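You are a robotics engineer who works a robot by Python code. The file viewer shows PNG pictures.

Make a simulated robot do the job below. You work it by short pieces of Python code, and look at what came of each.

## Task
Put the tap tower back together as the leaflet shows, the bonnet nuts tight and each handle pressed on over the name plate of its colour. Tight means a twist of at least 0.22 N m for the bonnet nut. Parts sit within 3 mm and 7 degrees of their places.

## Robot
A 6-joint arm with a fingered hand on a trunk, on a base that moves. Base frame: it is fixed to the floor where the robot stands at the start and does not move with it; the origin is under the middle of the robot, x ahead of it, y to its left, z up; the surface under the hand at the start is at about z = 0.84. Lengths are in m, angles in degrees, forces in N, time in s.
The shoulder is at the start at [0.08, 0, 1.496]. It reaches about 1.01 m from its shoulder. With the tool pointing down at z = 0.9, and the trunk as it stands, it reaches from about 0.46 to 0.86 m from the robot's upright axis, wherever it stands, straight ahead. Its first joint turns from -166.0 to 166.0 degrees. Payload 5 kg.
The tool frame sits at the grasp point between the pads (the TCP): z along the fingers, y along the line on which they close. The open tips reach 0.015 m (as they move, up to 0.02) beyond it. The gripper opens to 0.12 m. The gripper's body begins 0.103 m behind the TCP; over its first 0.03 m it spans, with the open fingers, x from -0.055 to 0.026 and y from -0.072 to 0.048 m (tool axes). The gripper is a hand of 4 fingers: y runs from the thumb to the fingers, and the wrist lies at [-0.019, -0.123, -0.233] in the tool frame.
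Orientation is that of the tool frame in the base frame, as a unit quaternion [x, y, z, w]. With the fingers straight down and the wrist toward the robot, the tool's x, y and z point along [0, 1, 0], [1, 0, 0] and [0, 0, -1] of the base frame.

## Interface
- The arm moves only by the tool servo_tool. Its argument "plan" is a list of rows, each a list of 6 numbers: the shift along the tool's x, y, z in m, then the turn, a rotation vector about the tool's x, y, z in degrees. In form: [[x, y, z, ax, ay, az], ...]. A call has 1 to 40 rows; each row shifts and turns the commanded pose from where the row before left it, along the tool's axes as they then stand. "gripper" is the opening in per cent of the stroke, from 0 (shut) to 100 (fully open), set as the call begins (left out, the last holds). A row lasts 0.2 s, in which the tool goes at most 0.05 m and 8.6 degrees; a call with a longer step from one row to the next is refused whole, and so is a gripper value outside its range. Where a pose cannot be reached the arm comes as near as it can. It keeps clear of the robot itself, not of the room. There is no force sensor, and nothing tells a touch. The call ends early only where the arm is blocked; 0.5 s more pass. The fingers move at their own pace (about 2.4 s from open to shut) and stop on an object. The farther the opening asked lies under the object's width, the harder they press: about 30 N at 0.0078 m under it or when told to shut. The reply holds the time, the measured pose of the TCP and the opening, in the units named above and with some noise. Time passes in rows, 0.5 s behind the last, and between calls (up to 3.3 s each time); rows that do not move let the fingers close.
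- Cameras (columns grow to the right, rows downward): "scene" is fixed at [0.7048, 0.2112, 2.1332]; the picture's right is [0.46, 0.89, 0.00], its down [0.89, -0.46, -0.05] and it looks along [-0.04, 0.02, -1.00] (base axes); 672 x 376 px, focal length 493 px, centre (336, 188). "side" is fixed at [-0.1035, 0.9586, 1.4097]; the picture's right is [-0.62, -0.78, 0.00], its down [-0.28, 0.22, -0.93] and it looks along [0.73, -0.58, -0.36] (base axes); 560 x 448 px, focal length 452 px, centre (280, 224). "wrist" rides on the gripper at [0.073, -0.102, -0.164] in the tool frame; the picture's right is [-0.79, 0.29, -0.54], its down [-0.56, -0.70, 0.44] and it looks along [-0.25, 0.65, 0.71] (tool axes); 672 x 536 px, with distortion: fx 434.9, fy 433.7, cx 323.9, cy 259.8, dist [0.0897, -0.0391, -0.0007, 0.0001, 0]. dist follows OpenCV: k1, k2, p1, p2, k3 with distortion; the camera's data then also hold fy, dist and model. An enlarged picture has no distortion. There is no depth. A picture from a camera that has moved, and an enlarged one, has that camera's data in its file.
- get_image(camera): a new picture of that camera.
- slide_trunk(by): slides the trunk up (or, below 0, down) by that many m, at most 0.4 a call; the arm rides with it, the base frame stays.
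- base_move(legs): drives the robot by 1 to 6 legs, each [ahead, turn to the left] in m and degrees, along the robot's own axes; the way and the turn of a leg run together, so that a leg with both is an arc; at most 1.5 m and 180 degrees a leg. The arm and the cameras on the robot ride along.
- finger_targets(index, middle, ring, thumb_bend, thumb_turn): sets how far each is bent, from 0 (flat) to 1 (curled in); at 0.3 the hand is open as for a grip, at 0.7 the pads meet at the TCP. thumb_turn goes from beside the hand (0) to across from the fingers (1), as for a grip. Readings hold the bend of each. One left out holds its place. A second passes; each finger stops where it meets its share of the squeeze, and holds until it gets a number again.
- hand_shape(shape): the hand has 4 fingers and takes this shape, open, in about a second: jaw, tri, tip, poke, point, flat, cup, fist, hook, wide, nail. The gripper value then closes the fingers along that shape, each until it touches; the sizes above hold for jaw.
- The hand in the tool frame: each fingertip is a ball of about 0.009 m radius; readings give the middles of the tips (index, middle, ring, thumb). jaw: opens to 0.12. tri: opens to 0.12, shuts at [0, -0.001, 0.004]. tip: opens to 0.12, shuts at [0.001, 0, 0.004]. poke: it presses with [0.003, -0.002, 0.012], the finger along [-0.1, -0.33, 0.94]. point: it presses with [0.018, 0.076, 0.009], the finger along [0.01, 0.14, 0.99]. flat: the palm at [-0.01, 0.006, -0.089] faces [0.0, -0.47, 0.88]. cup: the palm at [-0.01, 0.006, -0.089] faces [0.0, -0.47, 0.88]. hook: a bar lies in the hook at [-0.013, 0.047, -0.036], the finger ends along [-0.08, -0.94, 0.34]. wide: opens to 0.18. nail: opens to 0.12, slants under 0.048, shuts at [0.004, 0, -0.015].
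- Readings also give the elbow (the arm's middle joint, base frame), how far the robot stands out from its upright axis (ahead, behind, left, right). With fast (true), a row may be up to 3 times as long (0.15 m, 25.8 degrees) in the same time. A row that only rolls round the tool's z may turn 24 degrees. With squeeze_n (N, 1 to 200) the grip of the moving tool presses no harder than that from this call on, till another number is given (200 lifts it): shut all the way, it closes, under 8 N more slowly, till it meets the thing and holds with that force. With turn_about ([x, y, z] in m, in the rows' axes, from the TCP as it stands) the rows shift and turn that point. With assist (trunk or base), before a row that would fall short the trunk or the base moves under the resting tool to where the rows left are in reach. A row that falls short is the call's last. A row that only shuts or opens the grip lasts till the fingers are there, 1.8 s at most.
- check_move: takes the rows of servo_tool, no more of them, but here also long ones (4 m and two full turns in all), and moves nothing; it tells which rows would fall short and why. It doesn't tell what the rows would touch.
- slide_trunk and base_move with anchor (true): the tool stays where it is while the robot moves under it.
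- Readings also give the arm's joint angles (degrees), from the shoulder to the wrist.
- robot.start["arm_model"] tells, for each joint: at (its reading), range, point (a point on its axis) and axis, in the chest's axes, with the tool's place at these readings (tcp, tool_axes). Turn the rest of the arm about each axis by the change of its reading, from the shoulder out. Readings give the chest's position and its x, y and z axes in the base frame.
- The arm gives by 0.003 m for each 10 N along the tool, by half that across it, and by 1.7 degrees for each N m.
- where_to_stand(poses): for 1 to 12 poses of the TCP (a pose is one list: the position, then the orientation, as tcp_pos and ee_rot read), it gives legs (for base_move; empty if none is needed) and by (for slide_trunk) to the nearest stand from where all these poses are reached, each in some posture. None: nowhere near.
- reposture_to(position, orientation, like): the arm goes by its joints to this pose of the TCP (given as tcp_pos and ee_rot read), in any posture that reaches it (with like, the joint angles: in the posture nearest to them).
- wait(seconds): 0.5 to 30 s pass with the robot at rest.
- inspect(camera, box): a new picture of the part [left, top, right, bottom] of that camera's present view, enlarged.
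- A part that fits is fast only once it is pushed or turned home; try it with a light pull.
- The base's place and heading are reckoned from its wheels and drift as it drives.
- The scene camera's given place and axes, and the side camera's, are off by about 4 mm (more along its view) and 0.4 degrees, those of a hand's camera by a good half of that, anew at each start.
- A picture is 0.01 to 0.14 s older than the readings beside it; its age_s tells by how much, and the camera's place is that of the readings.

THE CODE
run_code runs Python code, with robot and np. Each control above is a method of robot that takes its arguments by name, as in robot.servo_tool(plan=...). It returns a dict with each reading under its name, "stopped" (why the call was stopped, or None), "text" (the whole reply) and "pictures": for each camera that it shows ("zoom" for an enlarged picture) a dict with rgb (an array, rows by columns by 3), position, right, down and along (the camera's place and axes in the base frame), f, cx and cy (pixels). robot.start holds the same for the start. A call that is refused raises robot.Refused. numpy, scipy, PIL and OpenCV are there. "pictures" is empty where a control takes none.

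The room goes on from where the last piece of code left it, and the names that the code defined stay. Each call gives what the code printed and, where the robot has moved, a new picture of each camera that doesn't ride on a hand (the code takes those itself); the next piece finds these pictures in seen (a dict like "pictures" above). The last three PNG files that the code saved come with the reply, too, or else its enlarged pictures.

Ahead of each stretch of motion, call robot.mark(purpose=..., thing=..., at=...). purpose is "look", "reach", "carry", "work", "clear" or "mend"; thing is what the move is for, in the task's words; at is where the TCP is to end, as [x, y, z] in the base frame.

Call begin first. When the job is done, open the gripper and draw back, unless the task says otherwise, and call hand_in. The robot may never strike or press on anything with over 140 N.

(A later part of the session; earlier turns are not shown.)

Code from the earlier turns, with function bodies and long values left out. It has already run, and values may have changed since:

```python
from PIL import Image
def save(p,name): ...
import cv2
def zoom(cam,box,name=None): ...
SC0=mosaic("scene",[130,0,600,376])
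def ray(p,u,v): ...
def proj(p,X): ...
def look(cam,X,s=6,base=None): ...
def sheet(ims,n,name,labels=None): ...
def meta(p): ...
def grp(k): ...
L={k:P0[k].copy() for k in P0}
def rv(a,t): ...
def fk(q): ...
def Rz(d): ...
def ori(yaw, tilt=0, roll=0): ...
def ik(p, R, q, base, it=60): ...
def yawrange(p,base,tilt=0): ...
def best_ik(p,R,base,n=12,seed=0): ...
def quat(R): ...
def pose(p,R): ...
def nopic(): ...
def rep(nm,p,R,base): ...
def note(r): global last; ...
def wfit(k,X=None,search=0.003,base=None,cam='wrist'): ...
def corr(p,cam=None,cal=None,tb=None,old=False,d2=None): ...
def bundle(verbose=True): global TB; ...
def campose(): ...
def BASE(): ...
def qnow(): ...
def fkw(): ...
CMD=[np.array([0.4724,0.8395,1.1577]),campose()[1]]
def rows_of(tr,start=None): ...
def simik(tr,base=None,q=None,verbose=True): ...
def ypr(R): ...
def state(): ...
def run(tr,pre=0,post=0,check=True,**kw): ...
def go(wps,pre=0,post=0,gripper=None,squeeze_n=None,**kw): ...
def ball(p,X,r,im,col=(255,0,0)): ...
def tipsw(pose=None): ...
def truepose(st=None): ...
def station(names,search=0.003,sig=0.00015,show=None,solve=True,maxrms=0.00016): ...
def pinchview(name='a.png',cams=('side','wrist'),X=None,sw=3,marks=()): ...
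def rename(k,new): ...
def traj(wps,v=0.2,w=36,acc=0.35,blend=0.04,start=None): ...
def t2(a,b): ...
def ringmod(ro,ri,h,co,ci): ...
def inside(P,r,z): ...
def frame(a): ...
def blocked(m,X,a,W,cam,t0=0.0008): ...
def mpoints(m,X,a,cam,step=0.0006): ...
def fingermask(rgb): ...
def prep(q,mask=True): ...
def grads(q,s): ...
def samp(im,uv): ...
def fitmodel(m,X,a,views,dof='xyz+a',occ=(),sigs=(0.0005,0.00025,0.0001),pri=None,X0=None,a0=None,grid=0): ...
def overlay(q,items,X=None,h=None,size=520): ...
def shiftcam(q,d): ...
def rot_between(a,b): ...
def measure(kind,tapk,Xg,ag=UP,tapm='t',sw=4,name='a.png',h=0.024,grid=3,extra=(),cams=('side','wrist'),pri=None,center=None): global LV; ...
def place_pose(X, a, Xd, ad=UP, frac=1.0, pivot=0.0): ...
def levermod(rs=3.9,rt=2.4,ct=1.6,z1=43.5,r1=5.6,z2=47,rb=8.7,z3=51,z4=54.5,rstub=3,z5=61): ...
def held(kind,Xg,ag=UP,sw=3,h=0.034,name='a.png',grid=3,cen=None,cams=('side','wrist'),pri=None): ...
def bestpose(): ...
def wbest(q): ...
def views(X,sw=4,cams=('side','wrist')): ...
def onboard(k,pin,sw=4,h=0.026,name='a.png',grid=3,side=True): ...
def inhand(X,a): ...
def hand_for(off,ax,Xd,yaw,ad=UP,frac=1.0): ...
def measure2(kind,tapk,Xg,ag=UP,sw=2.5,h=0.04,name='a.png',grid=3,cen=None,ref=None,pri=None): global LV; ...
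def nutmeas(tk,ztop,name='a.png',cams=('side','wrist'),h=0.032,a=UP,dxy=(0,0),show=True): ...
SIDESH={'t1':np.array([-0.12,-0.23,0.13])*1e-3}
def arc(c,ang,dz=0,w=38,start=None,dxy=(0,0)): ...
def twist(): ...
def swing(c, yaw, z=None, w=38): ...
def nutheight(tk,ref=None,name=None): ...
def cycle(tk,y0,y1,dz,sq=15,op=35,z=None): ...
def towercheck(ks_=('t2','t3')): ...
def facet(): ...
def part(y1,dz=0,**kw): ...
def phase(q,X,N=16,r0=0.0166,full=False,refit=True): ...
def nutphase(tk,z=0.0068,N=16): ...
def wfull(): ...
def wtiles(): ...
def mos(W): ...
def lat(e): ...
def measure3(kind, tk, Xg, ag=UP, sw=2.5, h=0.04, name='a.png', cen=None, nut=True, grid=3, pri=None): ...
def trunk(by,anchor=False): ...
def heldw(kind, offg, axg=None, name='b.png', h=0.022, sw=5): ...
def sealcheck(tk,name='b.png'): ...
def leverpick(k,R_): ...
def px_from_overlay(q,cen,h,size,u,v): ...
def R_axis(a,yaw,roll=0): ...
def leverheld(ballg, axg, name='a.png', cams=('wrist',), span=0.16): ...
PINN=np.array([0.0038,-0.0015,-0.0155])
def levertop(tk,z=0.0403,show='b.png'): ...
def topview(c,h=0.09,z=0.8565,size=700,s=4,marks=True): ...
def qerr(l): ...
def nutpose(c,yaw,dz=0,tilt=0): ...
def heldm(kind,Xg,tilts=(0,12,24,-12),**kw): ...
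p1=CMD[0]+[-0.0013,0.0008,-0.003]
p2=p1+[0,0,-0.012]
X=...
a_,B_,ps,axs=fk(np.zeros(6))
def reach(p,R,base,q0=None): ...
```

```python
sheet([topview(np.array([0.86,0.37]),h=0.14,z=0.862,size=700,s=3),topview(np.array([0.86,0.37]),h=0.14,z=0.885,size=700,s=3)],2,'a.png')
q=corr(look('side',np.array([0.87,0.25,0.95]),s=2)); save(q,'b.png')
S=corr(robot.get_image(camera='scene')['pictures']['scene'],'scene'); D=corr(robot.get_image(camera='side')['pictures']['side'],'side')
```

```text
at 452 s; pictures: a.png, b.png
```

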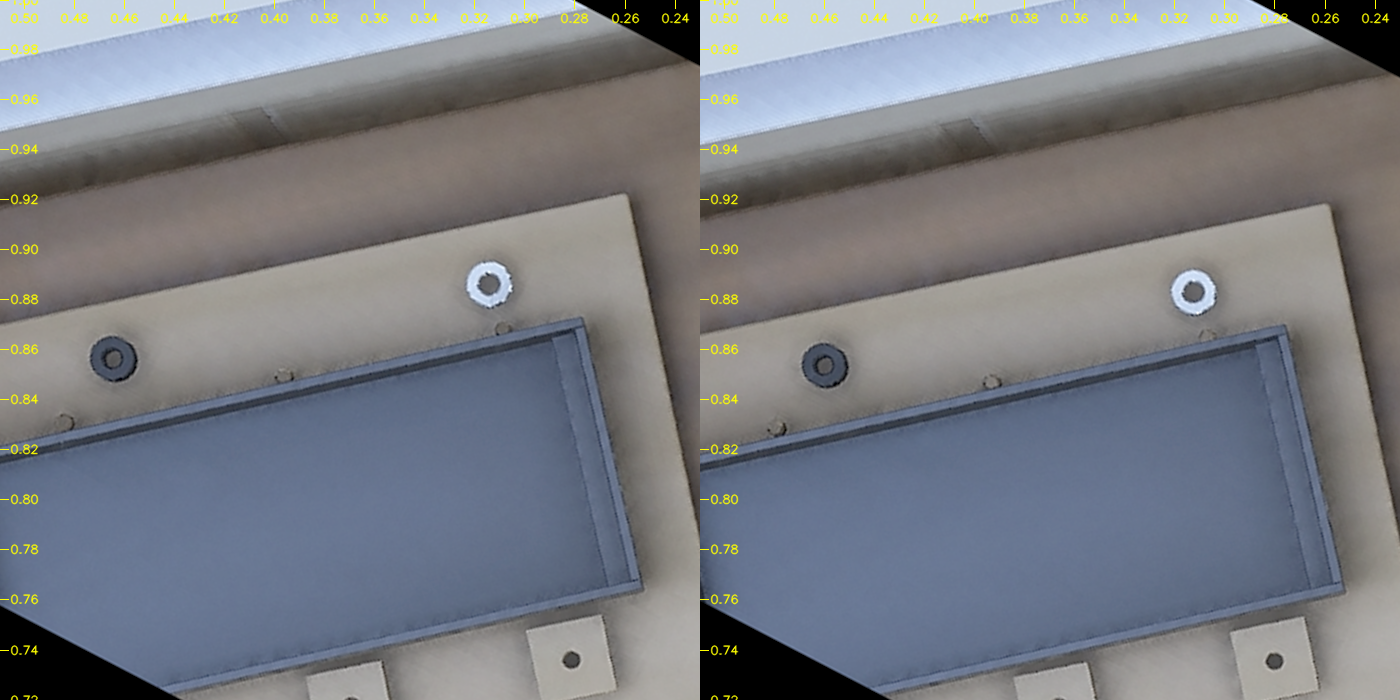

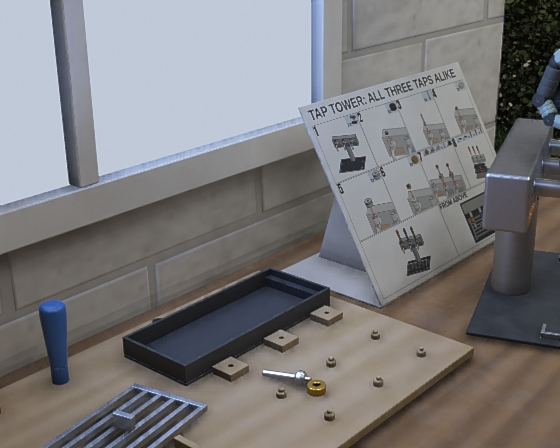

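```python
print(type(SC0), SC0['rgb'].shape if isinstance(SC0,dict) else None, robot.start['text'][:900])
def ortho2(q,c,h,z,size=700,gam=0.55,step=0.1):
    g=np.linspace(-h,h,size); W=np.stack(np.broadcast_arrays(c[0]-g[:,None],c[1]-g[None,:],z),-1)
    uv=proj(q,W).astype(np.float32)-0.5; im=cv2.remap(q['rgb'],uv[...,0],uv[...,1],cv2.INTER_CUBIC); im=(255*(im/255.)**gam).astype(np.uint8)
    for x in np.arange(np.ceil((c[0]-h)/step)*step,c[0]+h,step):
        v=int((c[0]+h-x)/(2*h)*size); cv2.line(im,(0,v),(8,v),(255,255,0),1); cv2.putText(im,'%.2f'%x,(10,v+4),0,0.4,(255,255,0),1,cv2.LINE_AA)
    for y in np.arange(np.ceil((c[1]-h)/step)*step,c[1]+h,step):
        u=int((c[1]+h-y)/(2*h)*size); cv2.line(im,(u,0),(u,8),(255,255,0),1); cv2.putText(im,'%.2f'%y,(u-14,22),0,0.4,(255,255,0),1,cv2.LINE_AA)
    return im
Z=corr(zoom('scene',[130,0,400,150]),'scene')
sheet([ortho2(SC0,(0.15,0.0),0.45,0.25),ortho2(Z,(0.15,0.32),0.45,0.25)],2,'a.png')
Z2=corr(zoom('side',[280,224,560,448]),'side'); im=(255*(Z2['rgb']/255.)**0.6).astype(np.uint8); Image.fromarray(cv2.resize(im,None,fx=1.6,fy=1.6)).save('b.png')
sheet([ortho2(S,(0.5,0.3),0.6,0.845,gam=0.8)],1,'c.png')
```

```text
<class 'dict'> (2256, 2820, 3) t: 0.0
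tcp_pos: [0.5011, 0.5098, 1.2043]
ee_rot: [0.708, 0.707, 0.0, 0.0]
grip_width: 0.1194
shape: jaw
bend: [0.3, 0.3, 0.3, 0.3, 0.97]
fingertips: [[0.0079, 0.0683, 0.0042], [-0.0146, 0.0688, 0.0051], [-0.0356, 0.069, 0.0002], [-0.0001, -0.069, 0.0025]]
joint angles: [-58.7, 42.9, 0.0, 91.9, -33.2, -110.0, 40.1]
elbow: [0.2393, 0.2607, 1.2235]
trunk travel left (down, up): [-0.775, 0.065]
robot x, y, heading: [-0.0018, 0.0, -0.1]
stands out: [0.593, 0.296, 0.601, 0.338]
chest position: [0.0003, 0.0003, 1.4951]
chest axes: [[1.0, 0.0, -0.0001], [0.0, 1.0, -0.0002], [0.0001, 0.0002, 1.0]]
at 452 s; pictures: a.png, b.png, c.png
```

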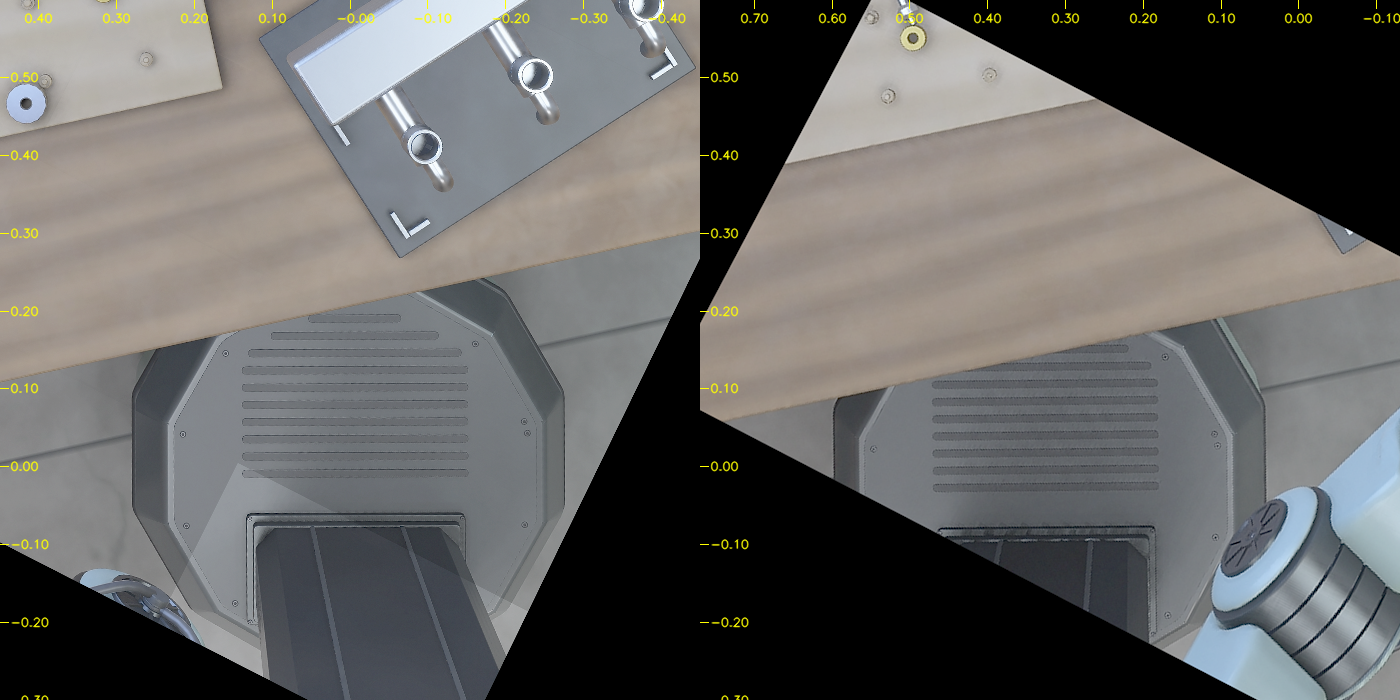

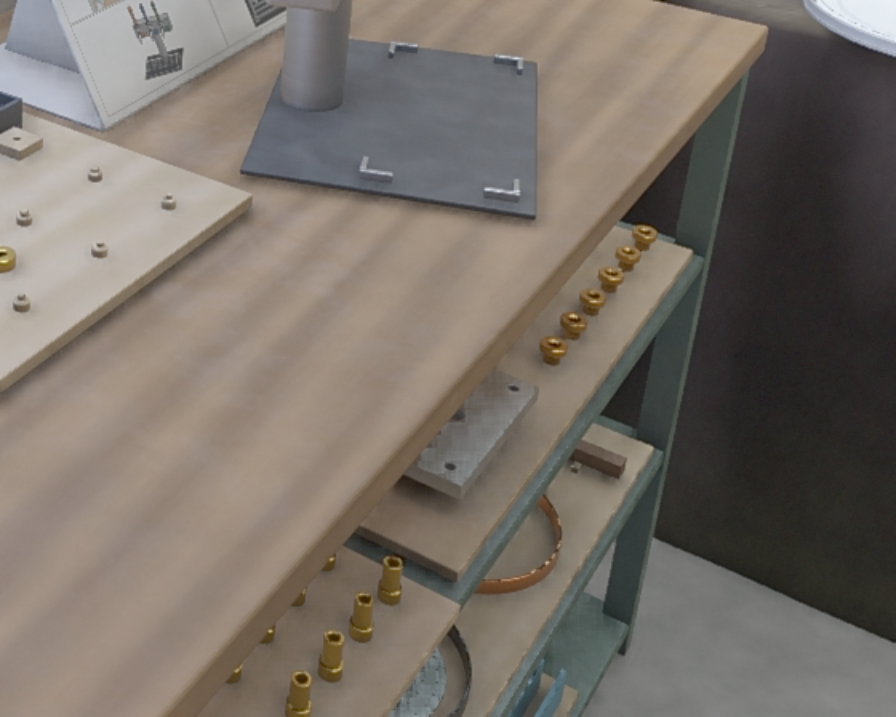

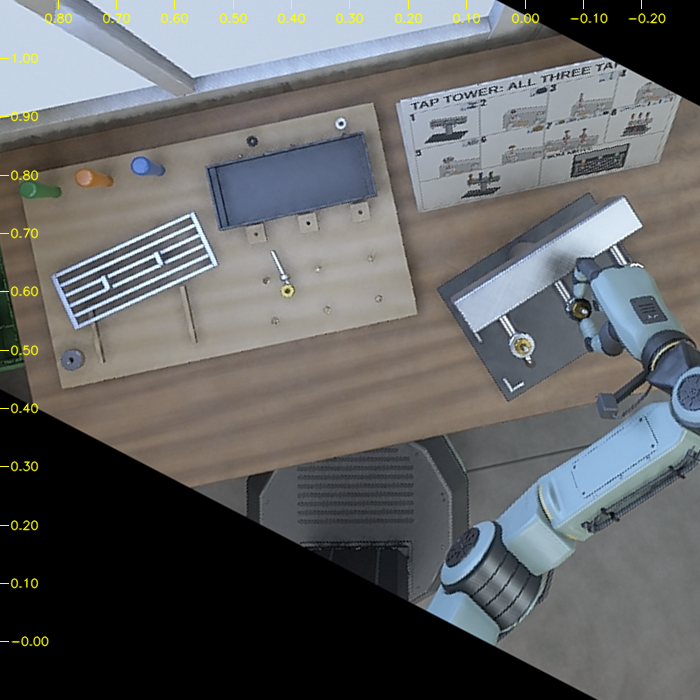

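```python
p,R=bestpose()
q=corr(look('side',p+R@[-0.01,0.005,-0.035],s=6)); shiftcam(q,SIDESH['t2']) if 'mask' in q else None
def toolplane(q,x0,c=(0.005,-0.035),h=0.06,size=720,pose=None):
    p,R=pose or bestpose(); g=np.linspace(-h,h,size)
    T=np.stack(np.broadcast_arrays(x0,c[0]-g[None,:],c[1]+g[:,None]),-1); uv=proj(q,p+T@R.T).astype(np.float32)-0.5
    im=cv2.remap(q['rgb'],uv[...,0],uv[...,1],cv2.INTER_CUBIC); im=(255*(im/255.)**0.7).astype(np.uint8)
    for z in np.arange(np.ceil((c[1]-h)/0.01)*0.01,c[1]+h,0.01):
        v=int((z-c[1]+h)/(2*h)*size); cv2.line(im,(0,v),(size,v),(255,255,0),1) if abs(round(z*100))in(1,3,4) else None; cv2.putText(im,'%.0f'%(z*1e3),(4,v),0,0.4,(255,255,0),1,cv2.LINE_AA)
    for y in np.arange(np.ceil((c[0]-h)/0.01)*0.01,c[0]+h,0.01):
        u=int((c[0]+h-y)/(2*h)*size); cv2.line(im,(u,0),(u,8),(255,255,0),1); cv2.putText(im,'%.0f'%(y*1e3),(u-8,22),0,0.4,(255,255,0),1,cv2.LINE_AA)
    return im
print('cam dir in tool',R.T@(q['position']-p)/np.linalg.norm(q['position']-p),last['fingertips'],last['bend'])
sheet([toolplane(q,-0.0113),toolplane(q,-0.033)],2,'a.png')
for uv in ((625,652),(632,628)): 
    o,d=ray(Z2,uv[0]/1.6,uv[1]/1.6); X_=o+d*(0-o[2])/d[2]; print(X_,'n',X_[0]*0.978+X_[1]*0.208)
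o,d=ray(Z2,767/1.6,28/1.6); X_=o+d*(0.845-o[2])/d[2]; print('top corner',X_,'n',X_[0]*0.978+X_[1]*0.208)
Z3=corr(zoom('scene',[50,150,230,260]),'scene')
```

```text
cam dir in tool [ 0.8933 -0.4492  0.013 ] [[0.0033, 0.0224, -0.0137], [-0.0107, -0.0041, -0.0566], [-0.0324, -0.0077, -0.067], [0.0028, -0.0245, -0.0161]] [0.71, 0.94, 0.96, 0.48, 1.0]
[ 0.5014 -0.5059  0.    ] n 0.385159960718624
[ 0.5166 -0.5493  0.    ] n 0.39094725921007933
top corner [ 0.4846 -0.5021  0.845 ] n 0.36952396044301594
at 452 s; pictures: a.png
```

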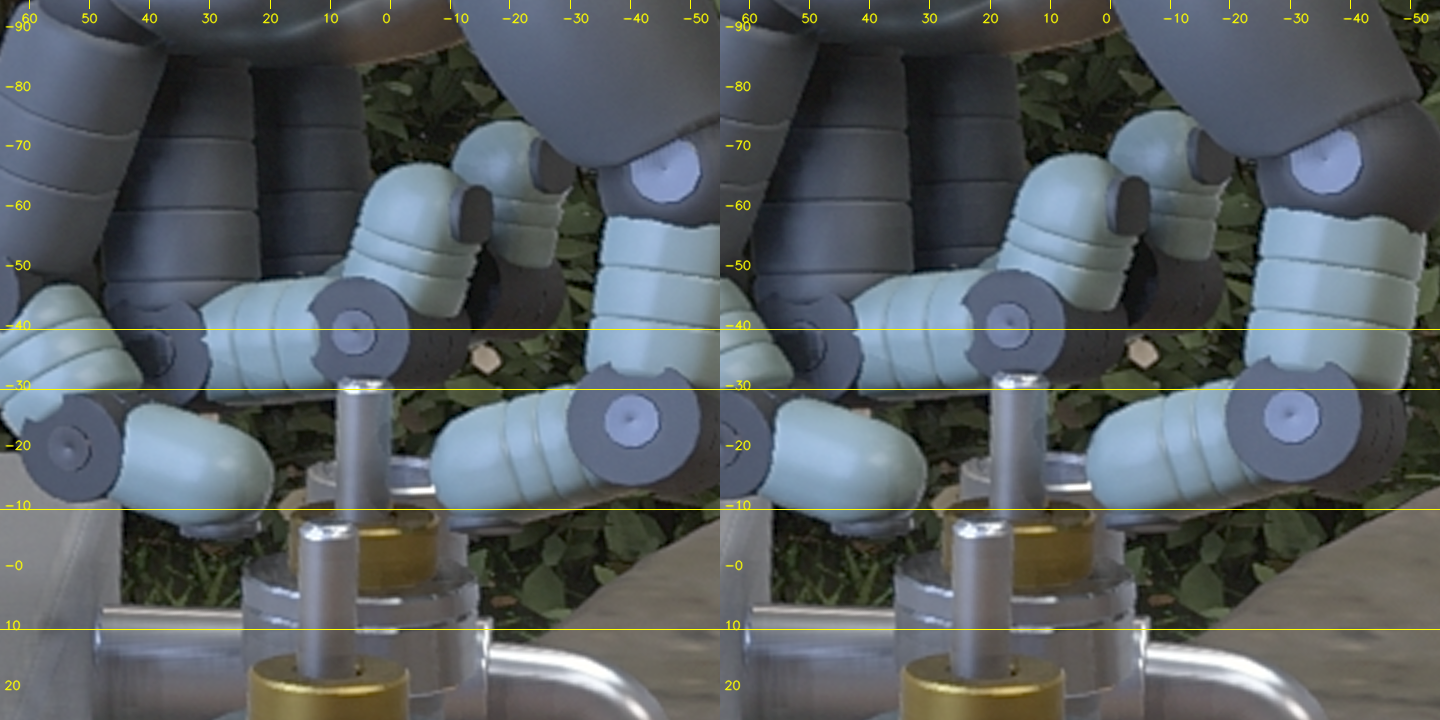

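```python
def rr(p,R,ch,q0=None,base=None):
    b=(base or BASE())[:3]+(ch,); y0=np.degrees(np.arctan2(p[1]-b[1],p[0]-b[0]))
    q,e_,ps,s=ik(p,R,np.radians([-y0,45,60,0,-75,0]) if q0 is None else q0,b,150)
    return (np.degrees(q).round().astype(int).tolist(),round(float(s),3),round(float(ps[2][2]),2)) if e_<1e-3 else None
for k in ('sC','wC'):
  for yaw,roll in ((-65,10),(-60,8),(-55,8),(-55,4),(-50,6),(-45,4)):
    R=ori(yaw,0,roll); p=L[k]+[0,0,0.002]-R@PINN
    print(k,yaw,roll,[rr(p,R,ch) for ch in (1.15,1.22,1.28)])
for ch in (1.22,1.3,1.4):
    print('tray',ch,rr(np.array([0.737,0.384,0.863]),ori(12),ch),rr(np.array([0.702,0.377,0.88]),ori(12),ch),'t3',rr(L['t3']+[0,0,0.02],ori(-10,0,8),ch))
# tray edges
sheet([topview(np.array([0.765,0.39]),h=0.15,z=0.885,size=900,s=2.6)],1,'a.png')
```

```text
sC -65 10 [([-17, 67, 38, -35, -90, 81], 0.056, 1.03), ([-17, 65, 30, -36, -82, 87], 0.039, 1.08), None]
sC -60 8 [([-17, 66, 40, -34, -90, 75], 0.059, 1.02), ([-17, 64, 33, -35, -82, 81], 0.044, 1.08), None]
sC -55 8 [([-16, 64, 45, -33, -89, 69], 0.071, 1.01), ([-16, 61, 39, -33, -82, 74], 0.059, 1.06), ([-16, 62, 28, -34, -73, 80], 0.034, 1.12)]
sC -55 4 [([-17, 68, 37, -34, -88, 70], 0.052, 1.03), ([-17, 66, 28, -34, -80, 75], 0.035, 1.09), None]
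sC -50 6 [([-16, 64, 46, -31, -88, 64], 0.073, 1.0), ([-16, 61, 40, -32, -81, 68], 0.061, 1.05), ([-16, 61, 30, -33, -72, 74], 0.038, 1.12)]
sC -45 4 [([-16, 63, 47, -30, -87, 58], 0.074, 1.0), ([-16, 60, 41, -31, -80, 62], 0.063, 1.05), ([-16, 60, 31, -32, -71, 67], 0.042, 1.11)]
wC -65 10 [([-5, 66, 39, -32, -84, 71], 0.059, 1.02), ([-5, 64, 31, -33, -76, 77], 0.042, 1.08), None]
wC -60 8 [([-5, 66, 40, -30, -83, 66], 0.061, 1.02), ([-5, 64, 33, -31, -75, 70], 0.045, 1.08), None]
wC -55 8 [([-4, 64, 44, -28, -82, 60], 0.071, 1.01), ([-4, 61, 38, -29, -75, 64], 0.057, 1.06), ([-4, 63, 25, -31, -65, 70], 0.03, 1.13)]
wC -55 4 [([-5, 68, 37, -30, -82, 60], 0.053, 1.03), ([-5, 66, 28, -31, -73, 65], 0.034, 1.09), None]
wC -50 6 [([-4, 64, 45, -26, -82, 54], 0.071, 1.01), ([-4, 61, 38, -27, -74, 58], 0.058, 1.06), ([-4, 62, 26, -29, -64, 64], 0.032, 1.12)]
wC -45 4 [([-3, 64, 45, -25, -81, 48], 0.072, 1.01), ([-3, 61, 39, -26, -73, 52], 0.059, 1.06), ([-3, 62, 27, -28, -63, 57], 0.033, 1.12)]
tray 1.22 ([-1, 36, 92, 6, -92, -8], 0.17, 0.92) ([0, 34, 101, 7, -98, -8], 0.181, 0.9) t3 ([46, 69, 67, 27, -106, -18], 0.113, 1.11)
tray 1.3 ([-1, 31, 87, 6, -81, -9], 0.163, 0.97) ([0, 28, 96, 7, -87, -9], 0.175, 0.96) t3 ([46, 61, 70, 27, -101, -21], 0.119, 1.13)
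tray 1.4 ([-1, 28, 75, 7, -67, -11], 0.143, 1.06) ([0, 23, 86, 7, -72, -11], 0.155, 1.04) t3 ([46, 52, 68, 26, -92, -25], 0.118, 1.18)
at 452 s; pictures: a.png
```

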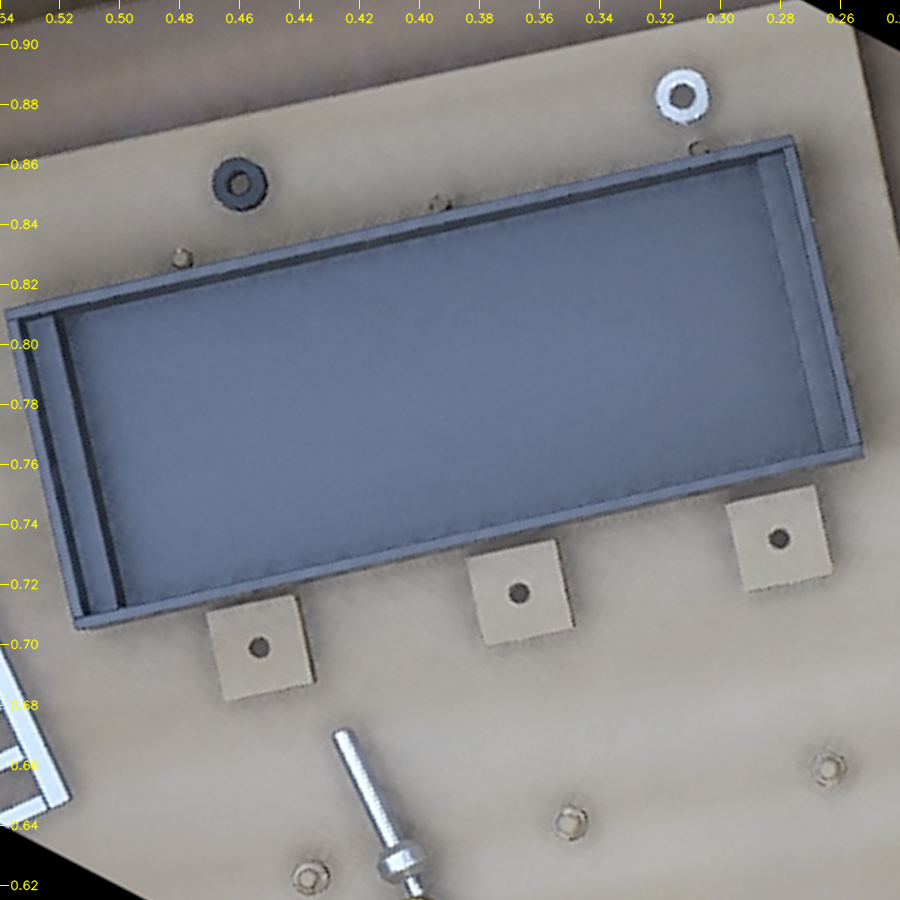

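```python
BIAS=np.array([0.0025,0.0018,0.0018])
nT=np.array([np.cos(np.radians(12.3)),np.sin(np.radians(12.3)),0]); tT=np.array([-nT[1],nT[0],0])
W0=np.array([0.7355,0.3838,0.8775])   # wall point to pinch
R=ori(12.3); pg=W0-R@PINN-BIAS
robot.mark(purpose='reach',thing='drip tray',at=pg.tolist())
wps=[(CMD[0]+[0,0,0.052],ori(9,-3,9),0.12),(np.array([0.655,0.13,1.135]),ori(11,2,3)),(pg+[0,0,0.17+0.035],R)]
go(wps,v=0.22,blend=[0.012,0.1,0])
trunk(-0.17)
p,R_=bestpose(); ims=[]
for c in ('side','wrist'):
    q=views(W0+[0,0,0.01],2.5,(c,))[0]; im=(255*(q['rgb']/255.)**0.6).astype(np.uint8)
    for s in np.arange(-0.06,0.061,0.003):
        for d in (-0.002,0.002): cv2.circle(im,tuple(proj(q,np.r_[W0[:2],0.885]+tT*s+nT*d).astype(int)),1,(255,0,0),-1)
    ims.append(im)
sheet(ims,2,'a.png')
```

```text
rows 15 ikerr 0.1 maxdq 5 limit margin 10 min elbow z 1.14 sv 0.120 q_end [ -0.  33.  89.   7. -86. -10.]
t 455.5 cmd [0.7353 0.3786 1.0652] [12.3 -0.   0. ] | read-cmd [0.4 3.4 3.4] cam-cmd [1.3 4.  2.7] [-0.11 -0.14  0.41] fk-cmd [1.2 3.7 1.6] chest 1.4724
  grip 0.0265 tips [0.0033, 0.0224, -0.0137] [0.0028, -0.0245, -0.0161] stopped None
t 458.1 cmd [0.7353 0.3786 0.8966] [12.3 -0.   0. ] | read-cmd [1.5 4.2 2.7] cam-cmd [1.4 3.  1.8] [-0.05 -0.2   0.39] fk-cmd [1.2 3.7 2.7] chest 1.3038
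  grip 0.0265 tips [0.0033, 0.0224, -0.0137] [0.0028, -0.0245, -0.0161] stopped None
at 458 s; pictures: scene, side, a.png
```

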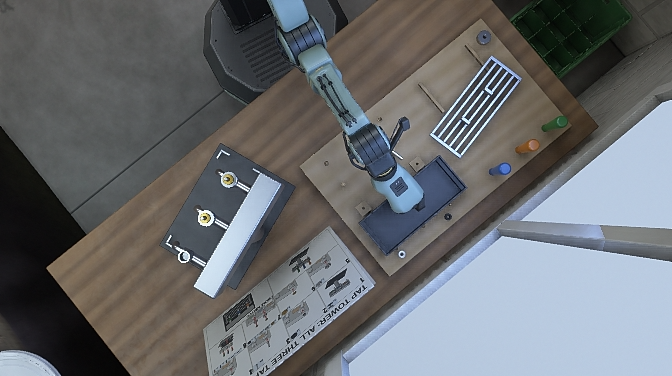

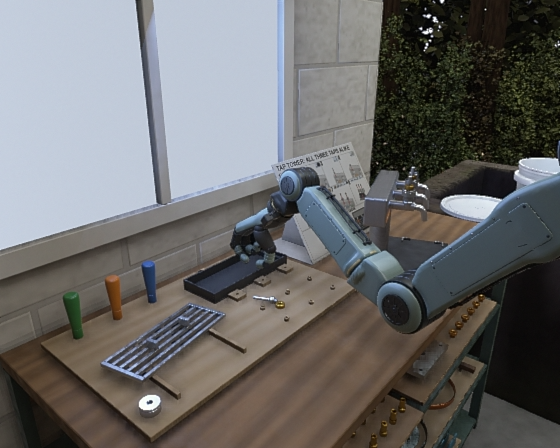

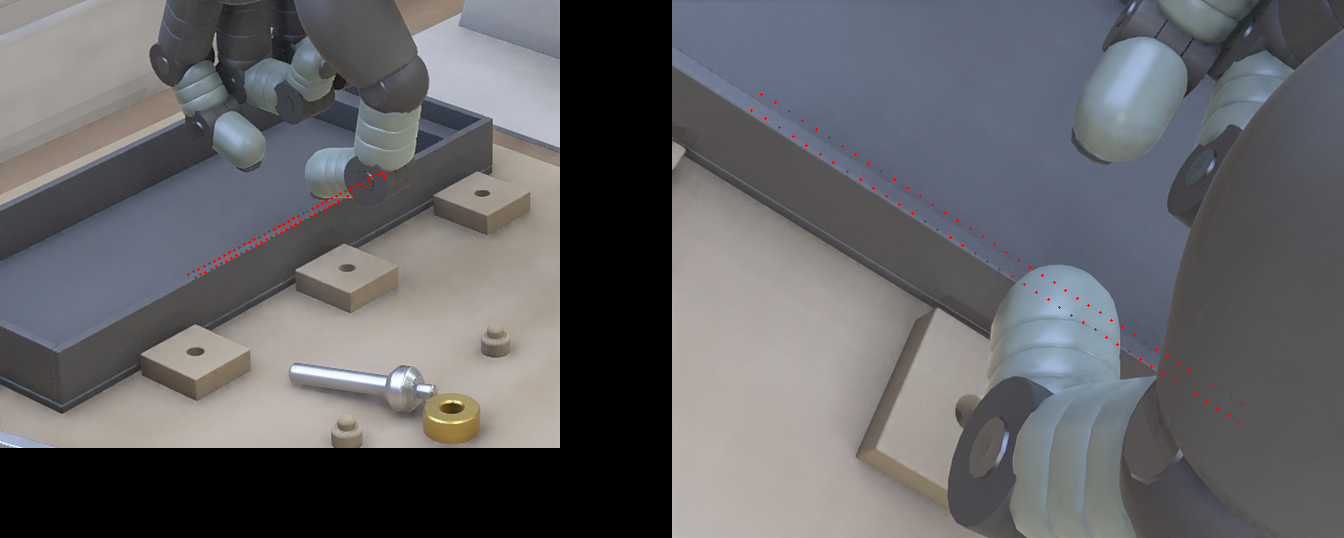

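```python
bias=bestpose()[0]-CMD[0]; pg=W0-R@PINN-bias
go([(pg,R)],v=0.05)
p,R_=bestpose(); print('pinch true',p+R_@PINN,last['chest axes'][0])
pinchview('b.png',sw=2.5)
run([],post=1,gripper=0,squeeze_n=10); print(last['fingertips'])
robot.mark(purpose='carry',thing='drip tray',at=(pg-nT*0.0355+[0,0,0.0145]).tolist())
go([(CMD[0]+nT*0.002+[0,0,0.018],R)],v=0.03)
p,R_=bestpose(); print('pinch true',p+R_@PINN,last['chest axes'][0])
pinchview('a.png',sw=2)
```

```text
rows 5 ikerr 0.1 maxdq 1 limit margin 30 min elbow z 0.97 sv 0.162 q_end [ -0.  31.  86.   7. -80. -10.]
t 459.4 cmd [0.7364 0.3768 0.8596] [12.3 -0.   0. ] | read-cmd [-0.   2.9  0.8] cam-cmd [0.3 3.1 1.5] [ 0.04 -0.2   0.38] fk-cmd [0.9 2.3 2.2] chest 1.3038
  grip 0.0265 tips [0.0033, 0.0224, -0.0137] [0.0028, -0.0245, -0.0161] stopped None
pinch true [0.7345 0.3829 0.8766] [0.9999, 0.011, -0.0001]
t 461.1 cmd [0.7364 0.3768 0.8596] [12.3 -0.   0. ] | read-cmd [2.  3.2 1.2] cam-cmd [0.9 2.2 0.2] [-0.09 -0.25  0.5 ] fk-cmd [1.2 2.4 2.2] chest 1.3038
  grip 0.0 tips [0.0053, 0.0063, -0.0146] [0.0036, -0.0131, -0.0173] stopped None
[[0.0053, 0.0063, -0.0146], [-0.0109, -0.0038, -0.0582], [-0.0329, -0.0081, -0.0676], [0.0036, -0.0131, -0.0173]]
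rows 4 ikerr 0.0 maxdq 1 limit margin 32 min elbow z 0.97 sv 0.163 q_end [ -0.  32.  87.   7. -83. -10.]
t 462.4 cmd [0.7384 0.3772 0.8776] [12.3 -0.   0. ] | read-cmd [1.5 2.3 0.3] cam-cmd [1.  2.1 1.1] [-0.03 -0.05  0.36] fk-cmd [1.4 2.5 1.1] chest 1.3038
  grip 0.0 tips [0.0071, 0.0063, -0.0139] [0.0036, -0.0131, -0.0173] stopped None
pinch true [0.7374 0.3829 0.8939] [0.9999, 0.011, -0.0002]
at 462 s; pictures: scene, side, b.png, a.png
```

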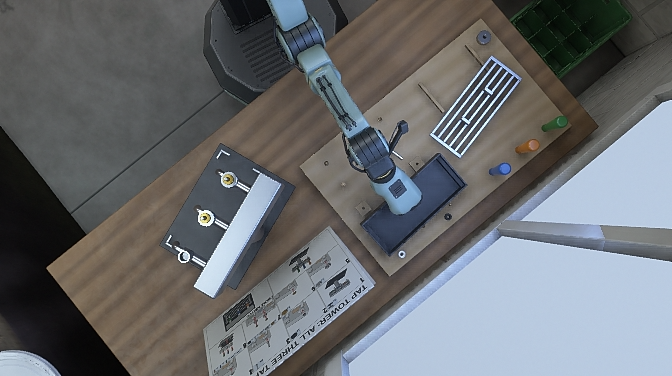

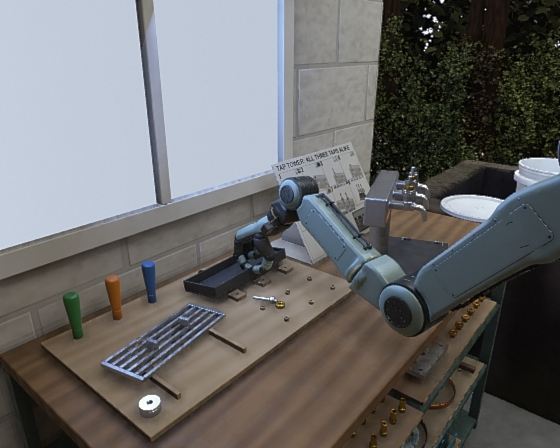

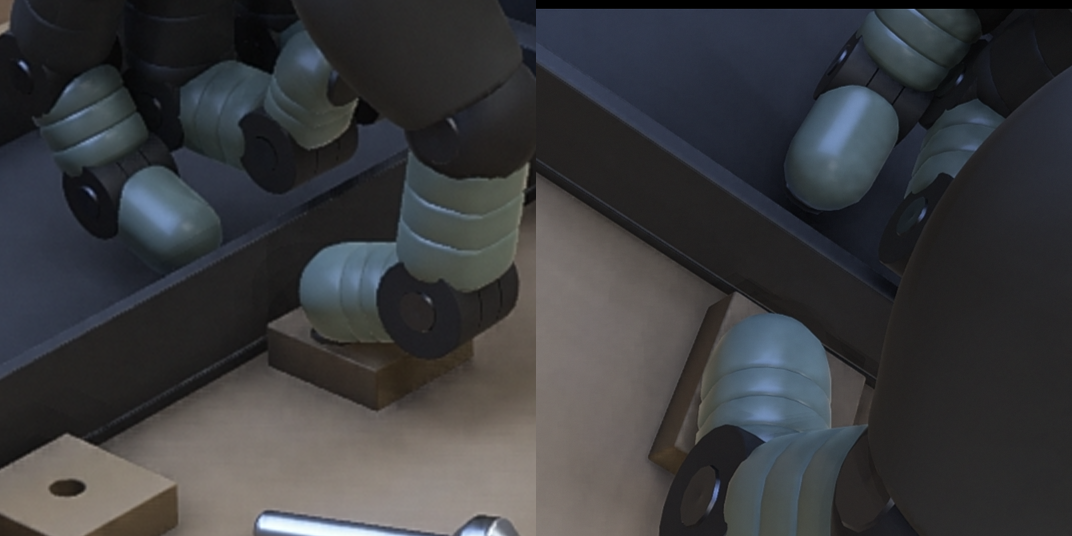

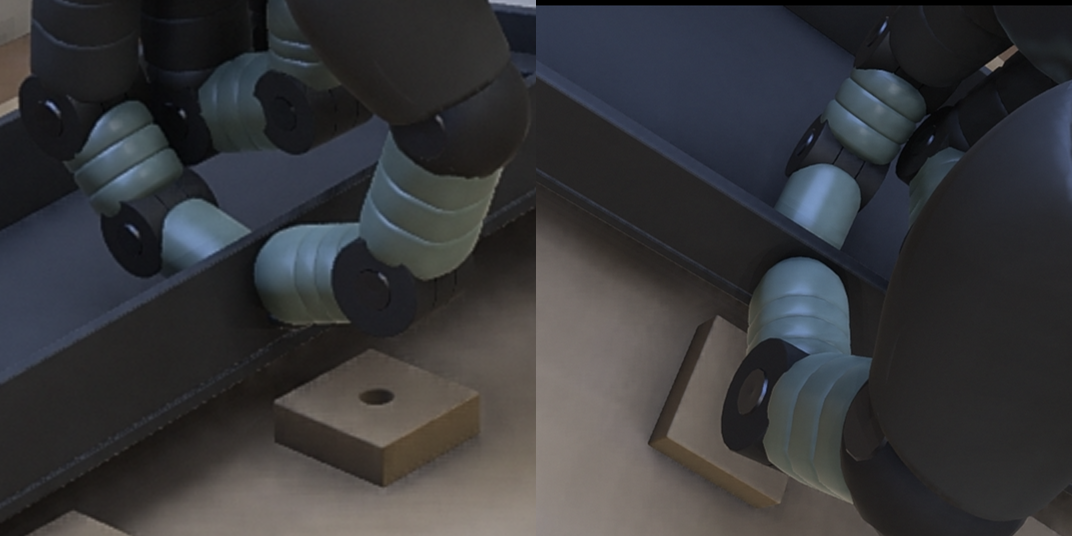

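```python
q=corr(look('side',np.array([0.77,0.40,0.875]),s=3.5)); im=(255*(q['rgb']/255.)**0.6).astype(np.uint8)
sheet([cv2.resize(im,None,fx=1.5,fy=1.5),topview(np.array([0.775,0.39]),h=0.15,z=0.892,size=672,s=2.6)],2,'a.png')
```

```text
at 462 s; pictures: a.png
```

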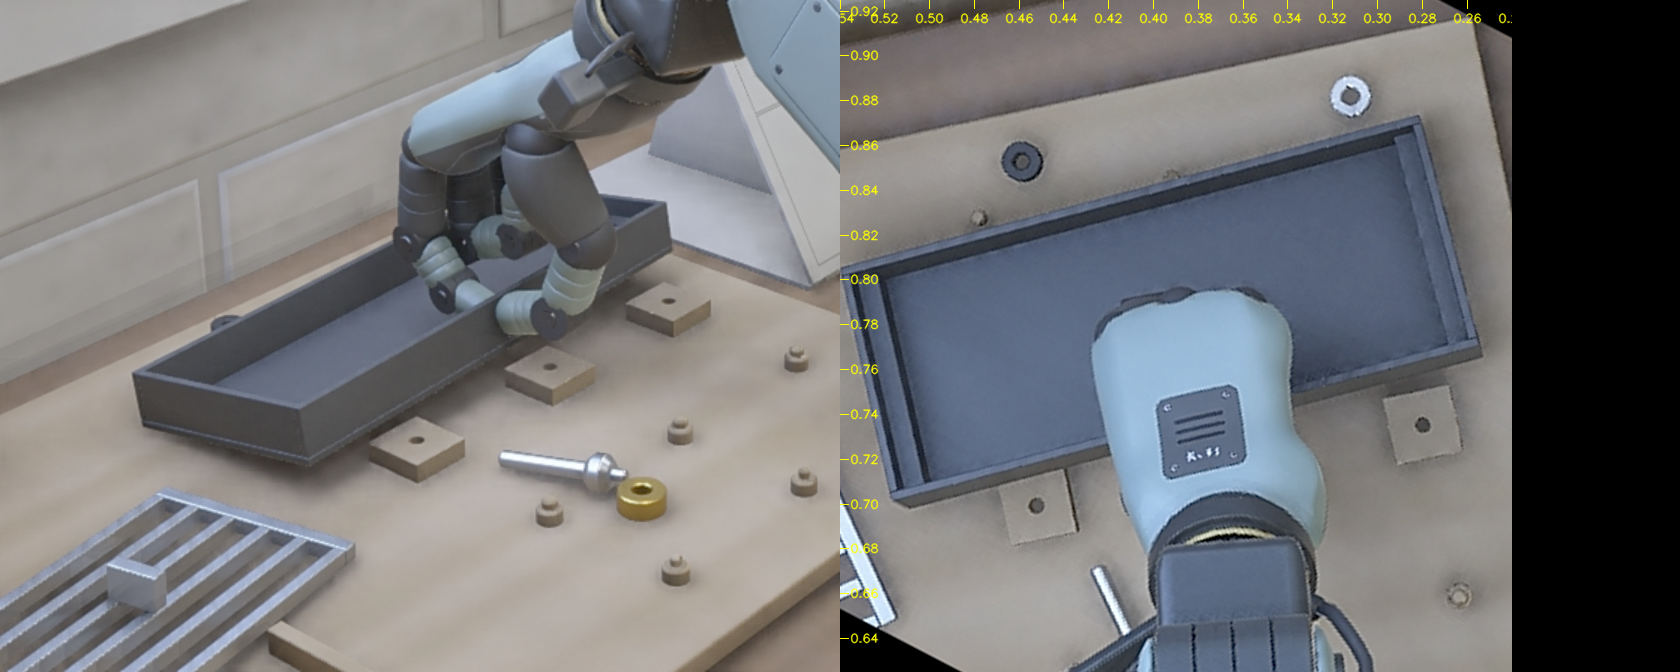

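```python
R2=ori(9.3); c=CMD[0]+CMD[1]@PINN-nT*0.039
go([(c-R2@PINN,R2,0.04),(c-R2@PINN+[0,0,-0.003],R2,0.02)],blend=0.001)
print(last['chest axes'][0],last['fingertips'])
q=corr(look('side',np.array([0.75,0.40,0.875]),s=3.5)); im=(255*(q['rgb']/255.)**0.6).astype(np.uint8)
sheet([cv2.resize(im,None,fx=1.5,fy=1.5),topview(np.array([0.765,0.39]),h=0.15,z=0.892,size=672,s=2.6)],2,'a.png')
```

```text
rows 6 ikerr 0.1 maxdq 2 limit margin 29 min elbow z 0.96 sv 0.167 q_end [  0.  27.  96.   5. -86.  -7.]
t 464.1 cmd [0.7001 0.3688 0.8746] [ 9.3 -0.   0. ] | read-cmd [1.9 3.8 2.5] cam-cmd [1.6 3.9 1.7] [-0.02  0.1   0.4 ] fk-cmd [1.9 2.3 3.3] chest 1.3038
  grip 0.0 tips [0.0071, 0.0063, -0.0139] [0.0026, -0.0117, -0.0175] stopped None
[0.9999, 0.011, -0.0002] [[0.0071, 0.0063, -0.0139], [-0.0105, -0.0024, -0.0682], [-0.0329, -0.0048, -0.0764], [0.0026, -0.0117, -0.0175]]
at 464 s; pictures: scene, side, a.png
```

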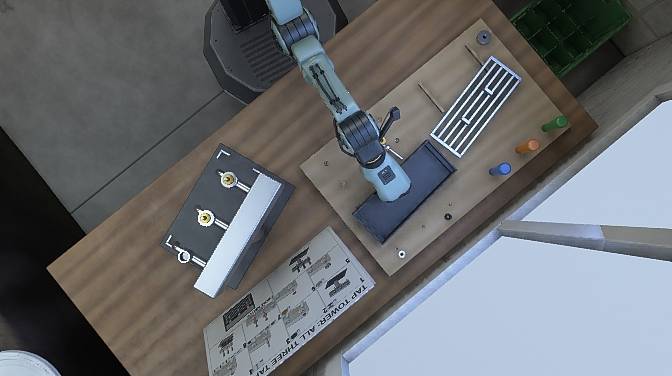

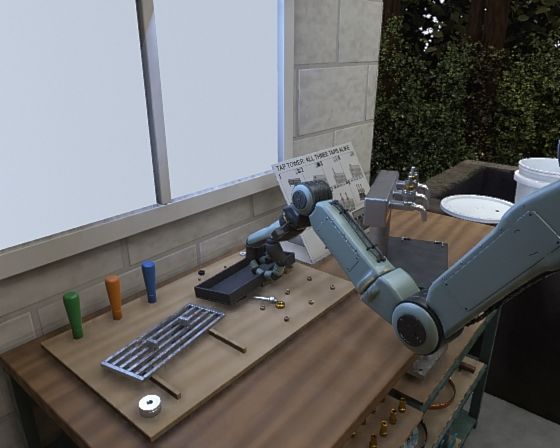

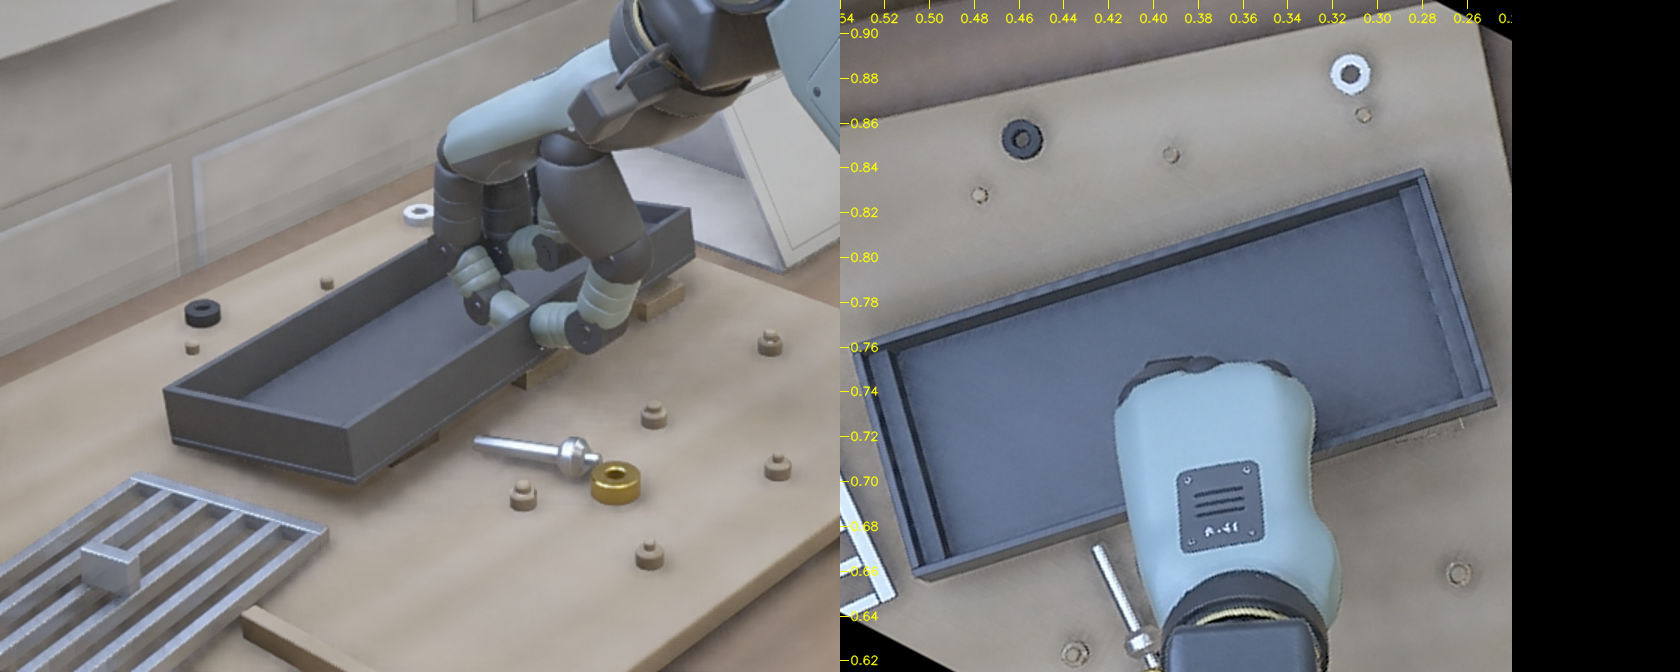

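```python
robot.mark(purpose='clear',thing='drip tray',at=(CMD[0]+[0,0,0.04]).tolist())
run([],post=1,gripper=23)
f=wfit('sC',cam='scene'); print({k:v for k,v in f.items() if k!='z'})
Rs=ori(-69,0,12); pg=np.r_[L['sC'][:2],0]-np.r_[(Rs@PINN)[:2],0]+[0,0,0.8515]-BIAS
for ch in (1.16,1.19,1.21): print(rr(pg,Rs,ch))
robot.mark(purpose='reach',thing='black seal',at=pg.tolist())
DZ=0.125
wps=[(CMD[0]+[0,0,0.05],CMD[1],0.1),(pg+[0,0,DZ+0.016],Rs)]
tr=traj(wps,v=0.2,blend=[0.02,0]); simik(tr)
```

```text
t 465.8 cmd [0.7001 0.3688 0.8746] [ 9.3 -0.   0. ] | read-cmd [2.  3.8 2.2] cam-cmd [1.8 3.9 1.4] [-0.01  0.1   0.43] fk-cmd [1.5 2.8 2.6] chest 1.3038
  grip 0.0286 tips [0.004, 0.0227, -0.0155] [0.0034, -0.0247, -0.0175] stopped None
{'X': array([0.8564, 0.465 , 0.8648]), 'uv': array([333.2907, 189.9254]), 'R': array([0.0043, 0.0087]), 'rms': np.float64(0.0001160859023117304), 'vis': array([[[138, 133, 129],
        [138, 134, 130],
        [138, 134, 130],
        ...,
        [128, 123, 115],
        [128, 123, 114],
        [127, 122, 113]],

       [[137, 133, 129],
        [137, 134, 129],
        [138, 134, 130],
        ...,
        [128, 123, 114],
        [128, 123, 114],
        [127, 122, 113]],

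       [[137, 133, 128],
        [137, 133, 129],
        [137, 134, 130],
        ...,
        [128, 123, 114],
        [128, 123, 114],
        [127, 123, 114]],

       ...,

       [[128, 124, 118],
        [128, 124, 118],
        [128, 124, 118],
        ...,
        [129, 125, 117],
        [129, 125, 116],
        [129, 125, 116]],

       [[129, 125, 119],
        [129, 125, 119],
        [129, 125, 119],
        ...,
        [129, 125, 117],
        [129, 125, 117],
        [129, 125, 116]],

       [[130, 126, 120],
        [129, 125, 119],
        [129, 125, 119],
        ...,
        [129, 125, 118],
        [129, 125, 117],
        [129, 126, 117]]], shape=(200, 200, 3), dtype=uint8), 'dist': np.float64(1.2667054141882659)}
([-18, 66, 39, -36, -90, 87], 0.056, 1.03)
([-18, 65, 36, -36, -87, 89], 0.051, 1.05)
([-18, 64, 33, -37, -85, 91], 0.045, 1.07)
rows 16 ikerr 0.1 maxdq 9 limit margin 23 min elbow z 0.96 sv 0.056 q_end [-18.  65.  38. -36. -90.  87.]
at 466 s; pictures: scene, side, 1847_zoom.png
```

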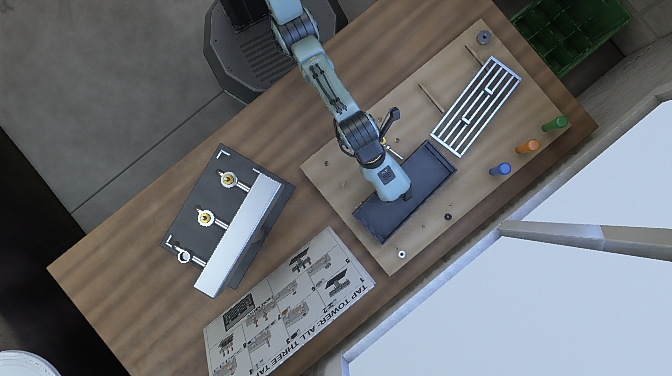

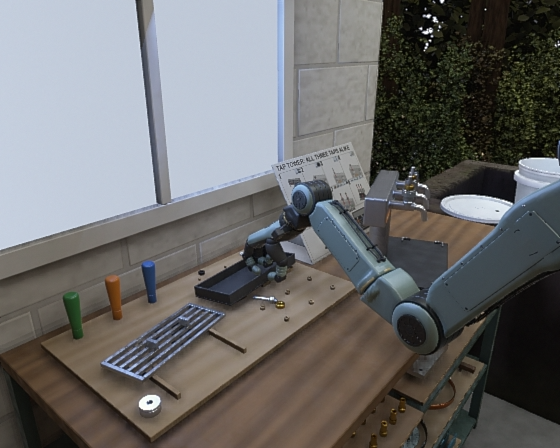

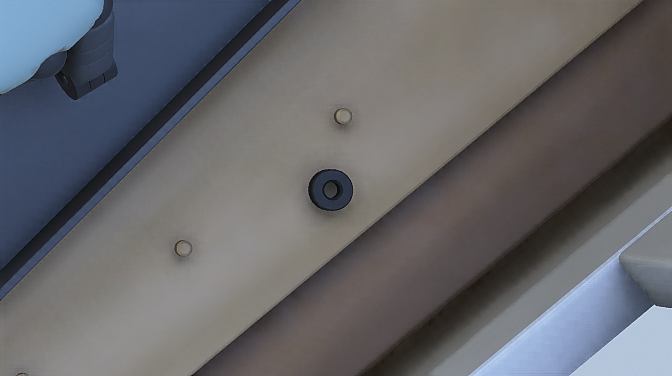

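```python
Rs=ori(-63,0,11); pg=np.r_[L['sC'][:2],0]-np.r_[(Rs@PINN)[:2],0]+[0,0,0.8515]-BIAS
robot.mark(purpose='reach',thing='black seal',at=pg.tolist())
wps=[(CMD[0]+[0,0,0.05],CMD[1],0.1),(pg+[0,0,DZ+0.014],Rs)]
go(wps,v=0.2,blend=[0.02,0])
trunk(-DZ)
e=onboard('sC',PINN)
```

```text
rows 15 ikerr 0.1 maxdq 9 limit margin 23 min elbow z 0.96 sv 0.067 q_end [-17.  63.  43. -35. -89.  79.]
t 469.0 cmd [0.8539 0.4615 0.9887] [-63.  -0.  11.] | read-cmd [0.9 4.3 1.4] cam-cmd [-0.3  3.9  0.7] [ 0.25 -0.11  0.23] fk-cmd [0.6 5.1 2.2] chest 1.3038
  grip 0.0285 tips [0.004, 0.0227, -0.0155] [0.0034, -0.0247, -0.0175] stopped None
t 471.1 cmd [0.8539 0.4615 0.8624] [-63.  -0.  11.] | read-cmd [0.8 3.2 4.3] cam-cmd [1.9 2.6 3.6] [ 0.38 -0.13  0.44] fk-cmd [-0.5  3.7  3.5] chest 1.1775
  grip 0.0285 tips [0.004, 0.0227, -0.0155] [0.0034, -0.0247, -0.0175] stopped None
sC seen-L [-0.31 -0.52  0.  ] part-pinch [  1.62  -1.83 -17.32] tool [-2.78  2.44 17.1 ] score 0.9 true-cmd [0.6 3.2 3.8]
at 471 s; pictures: scene, side, a.png
```

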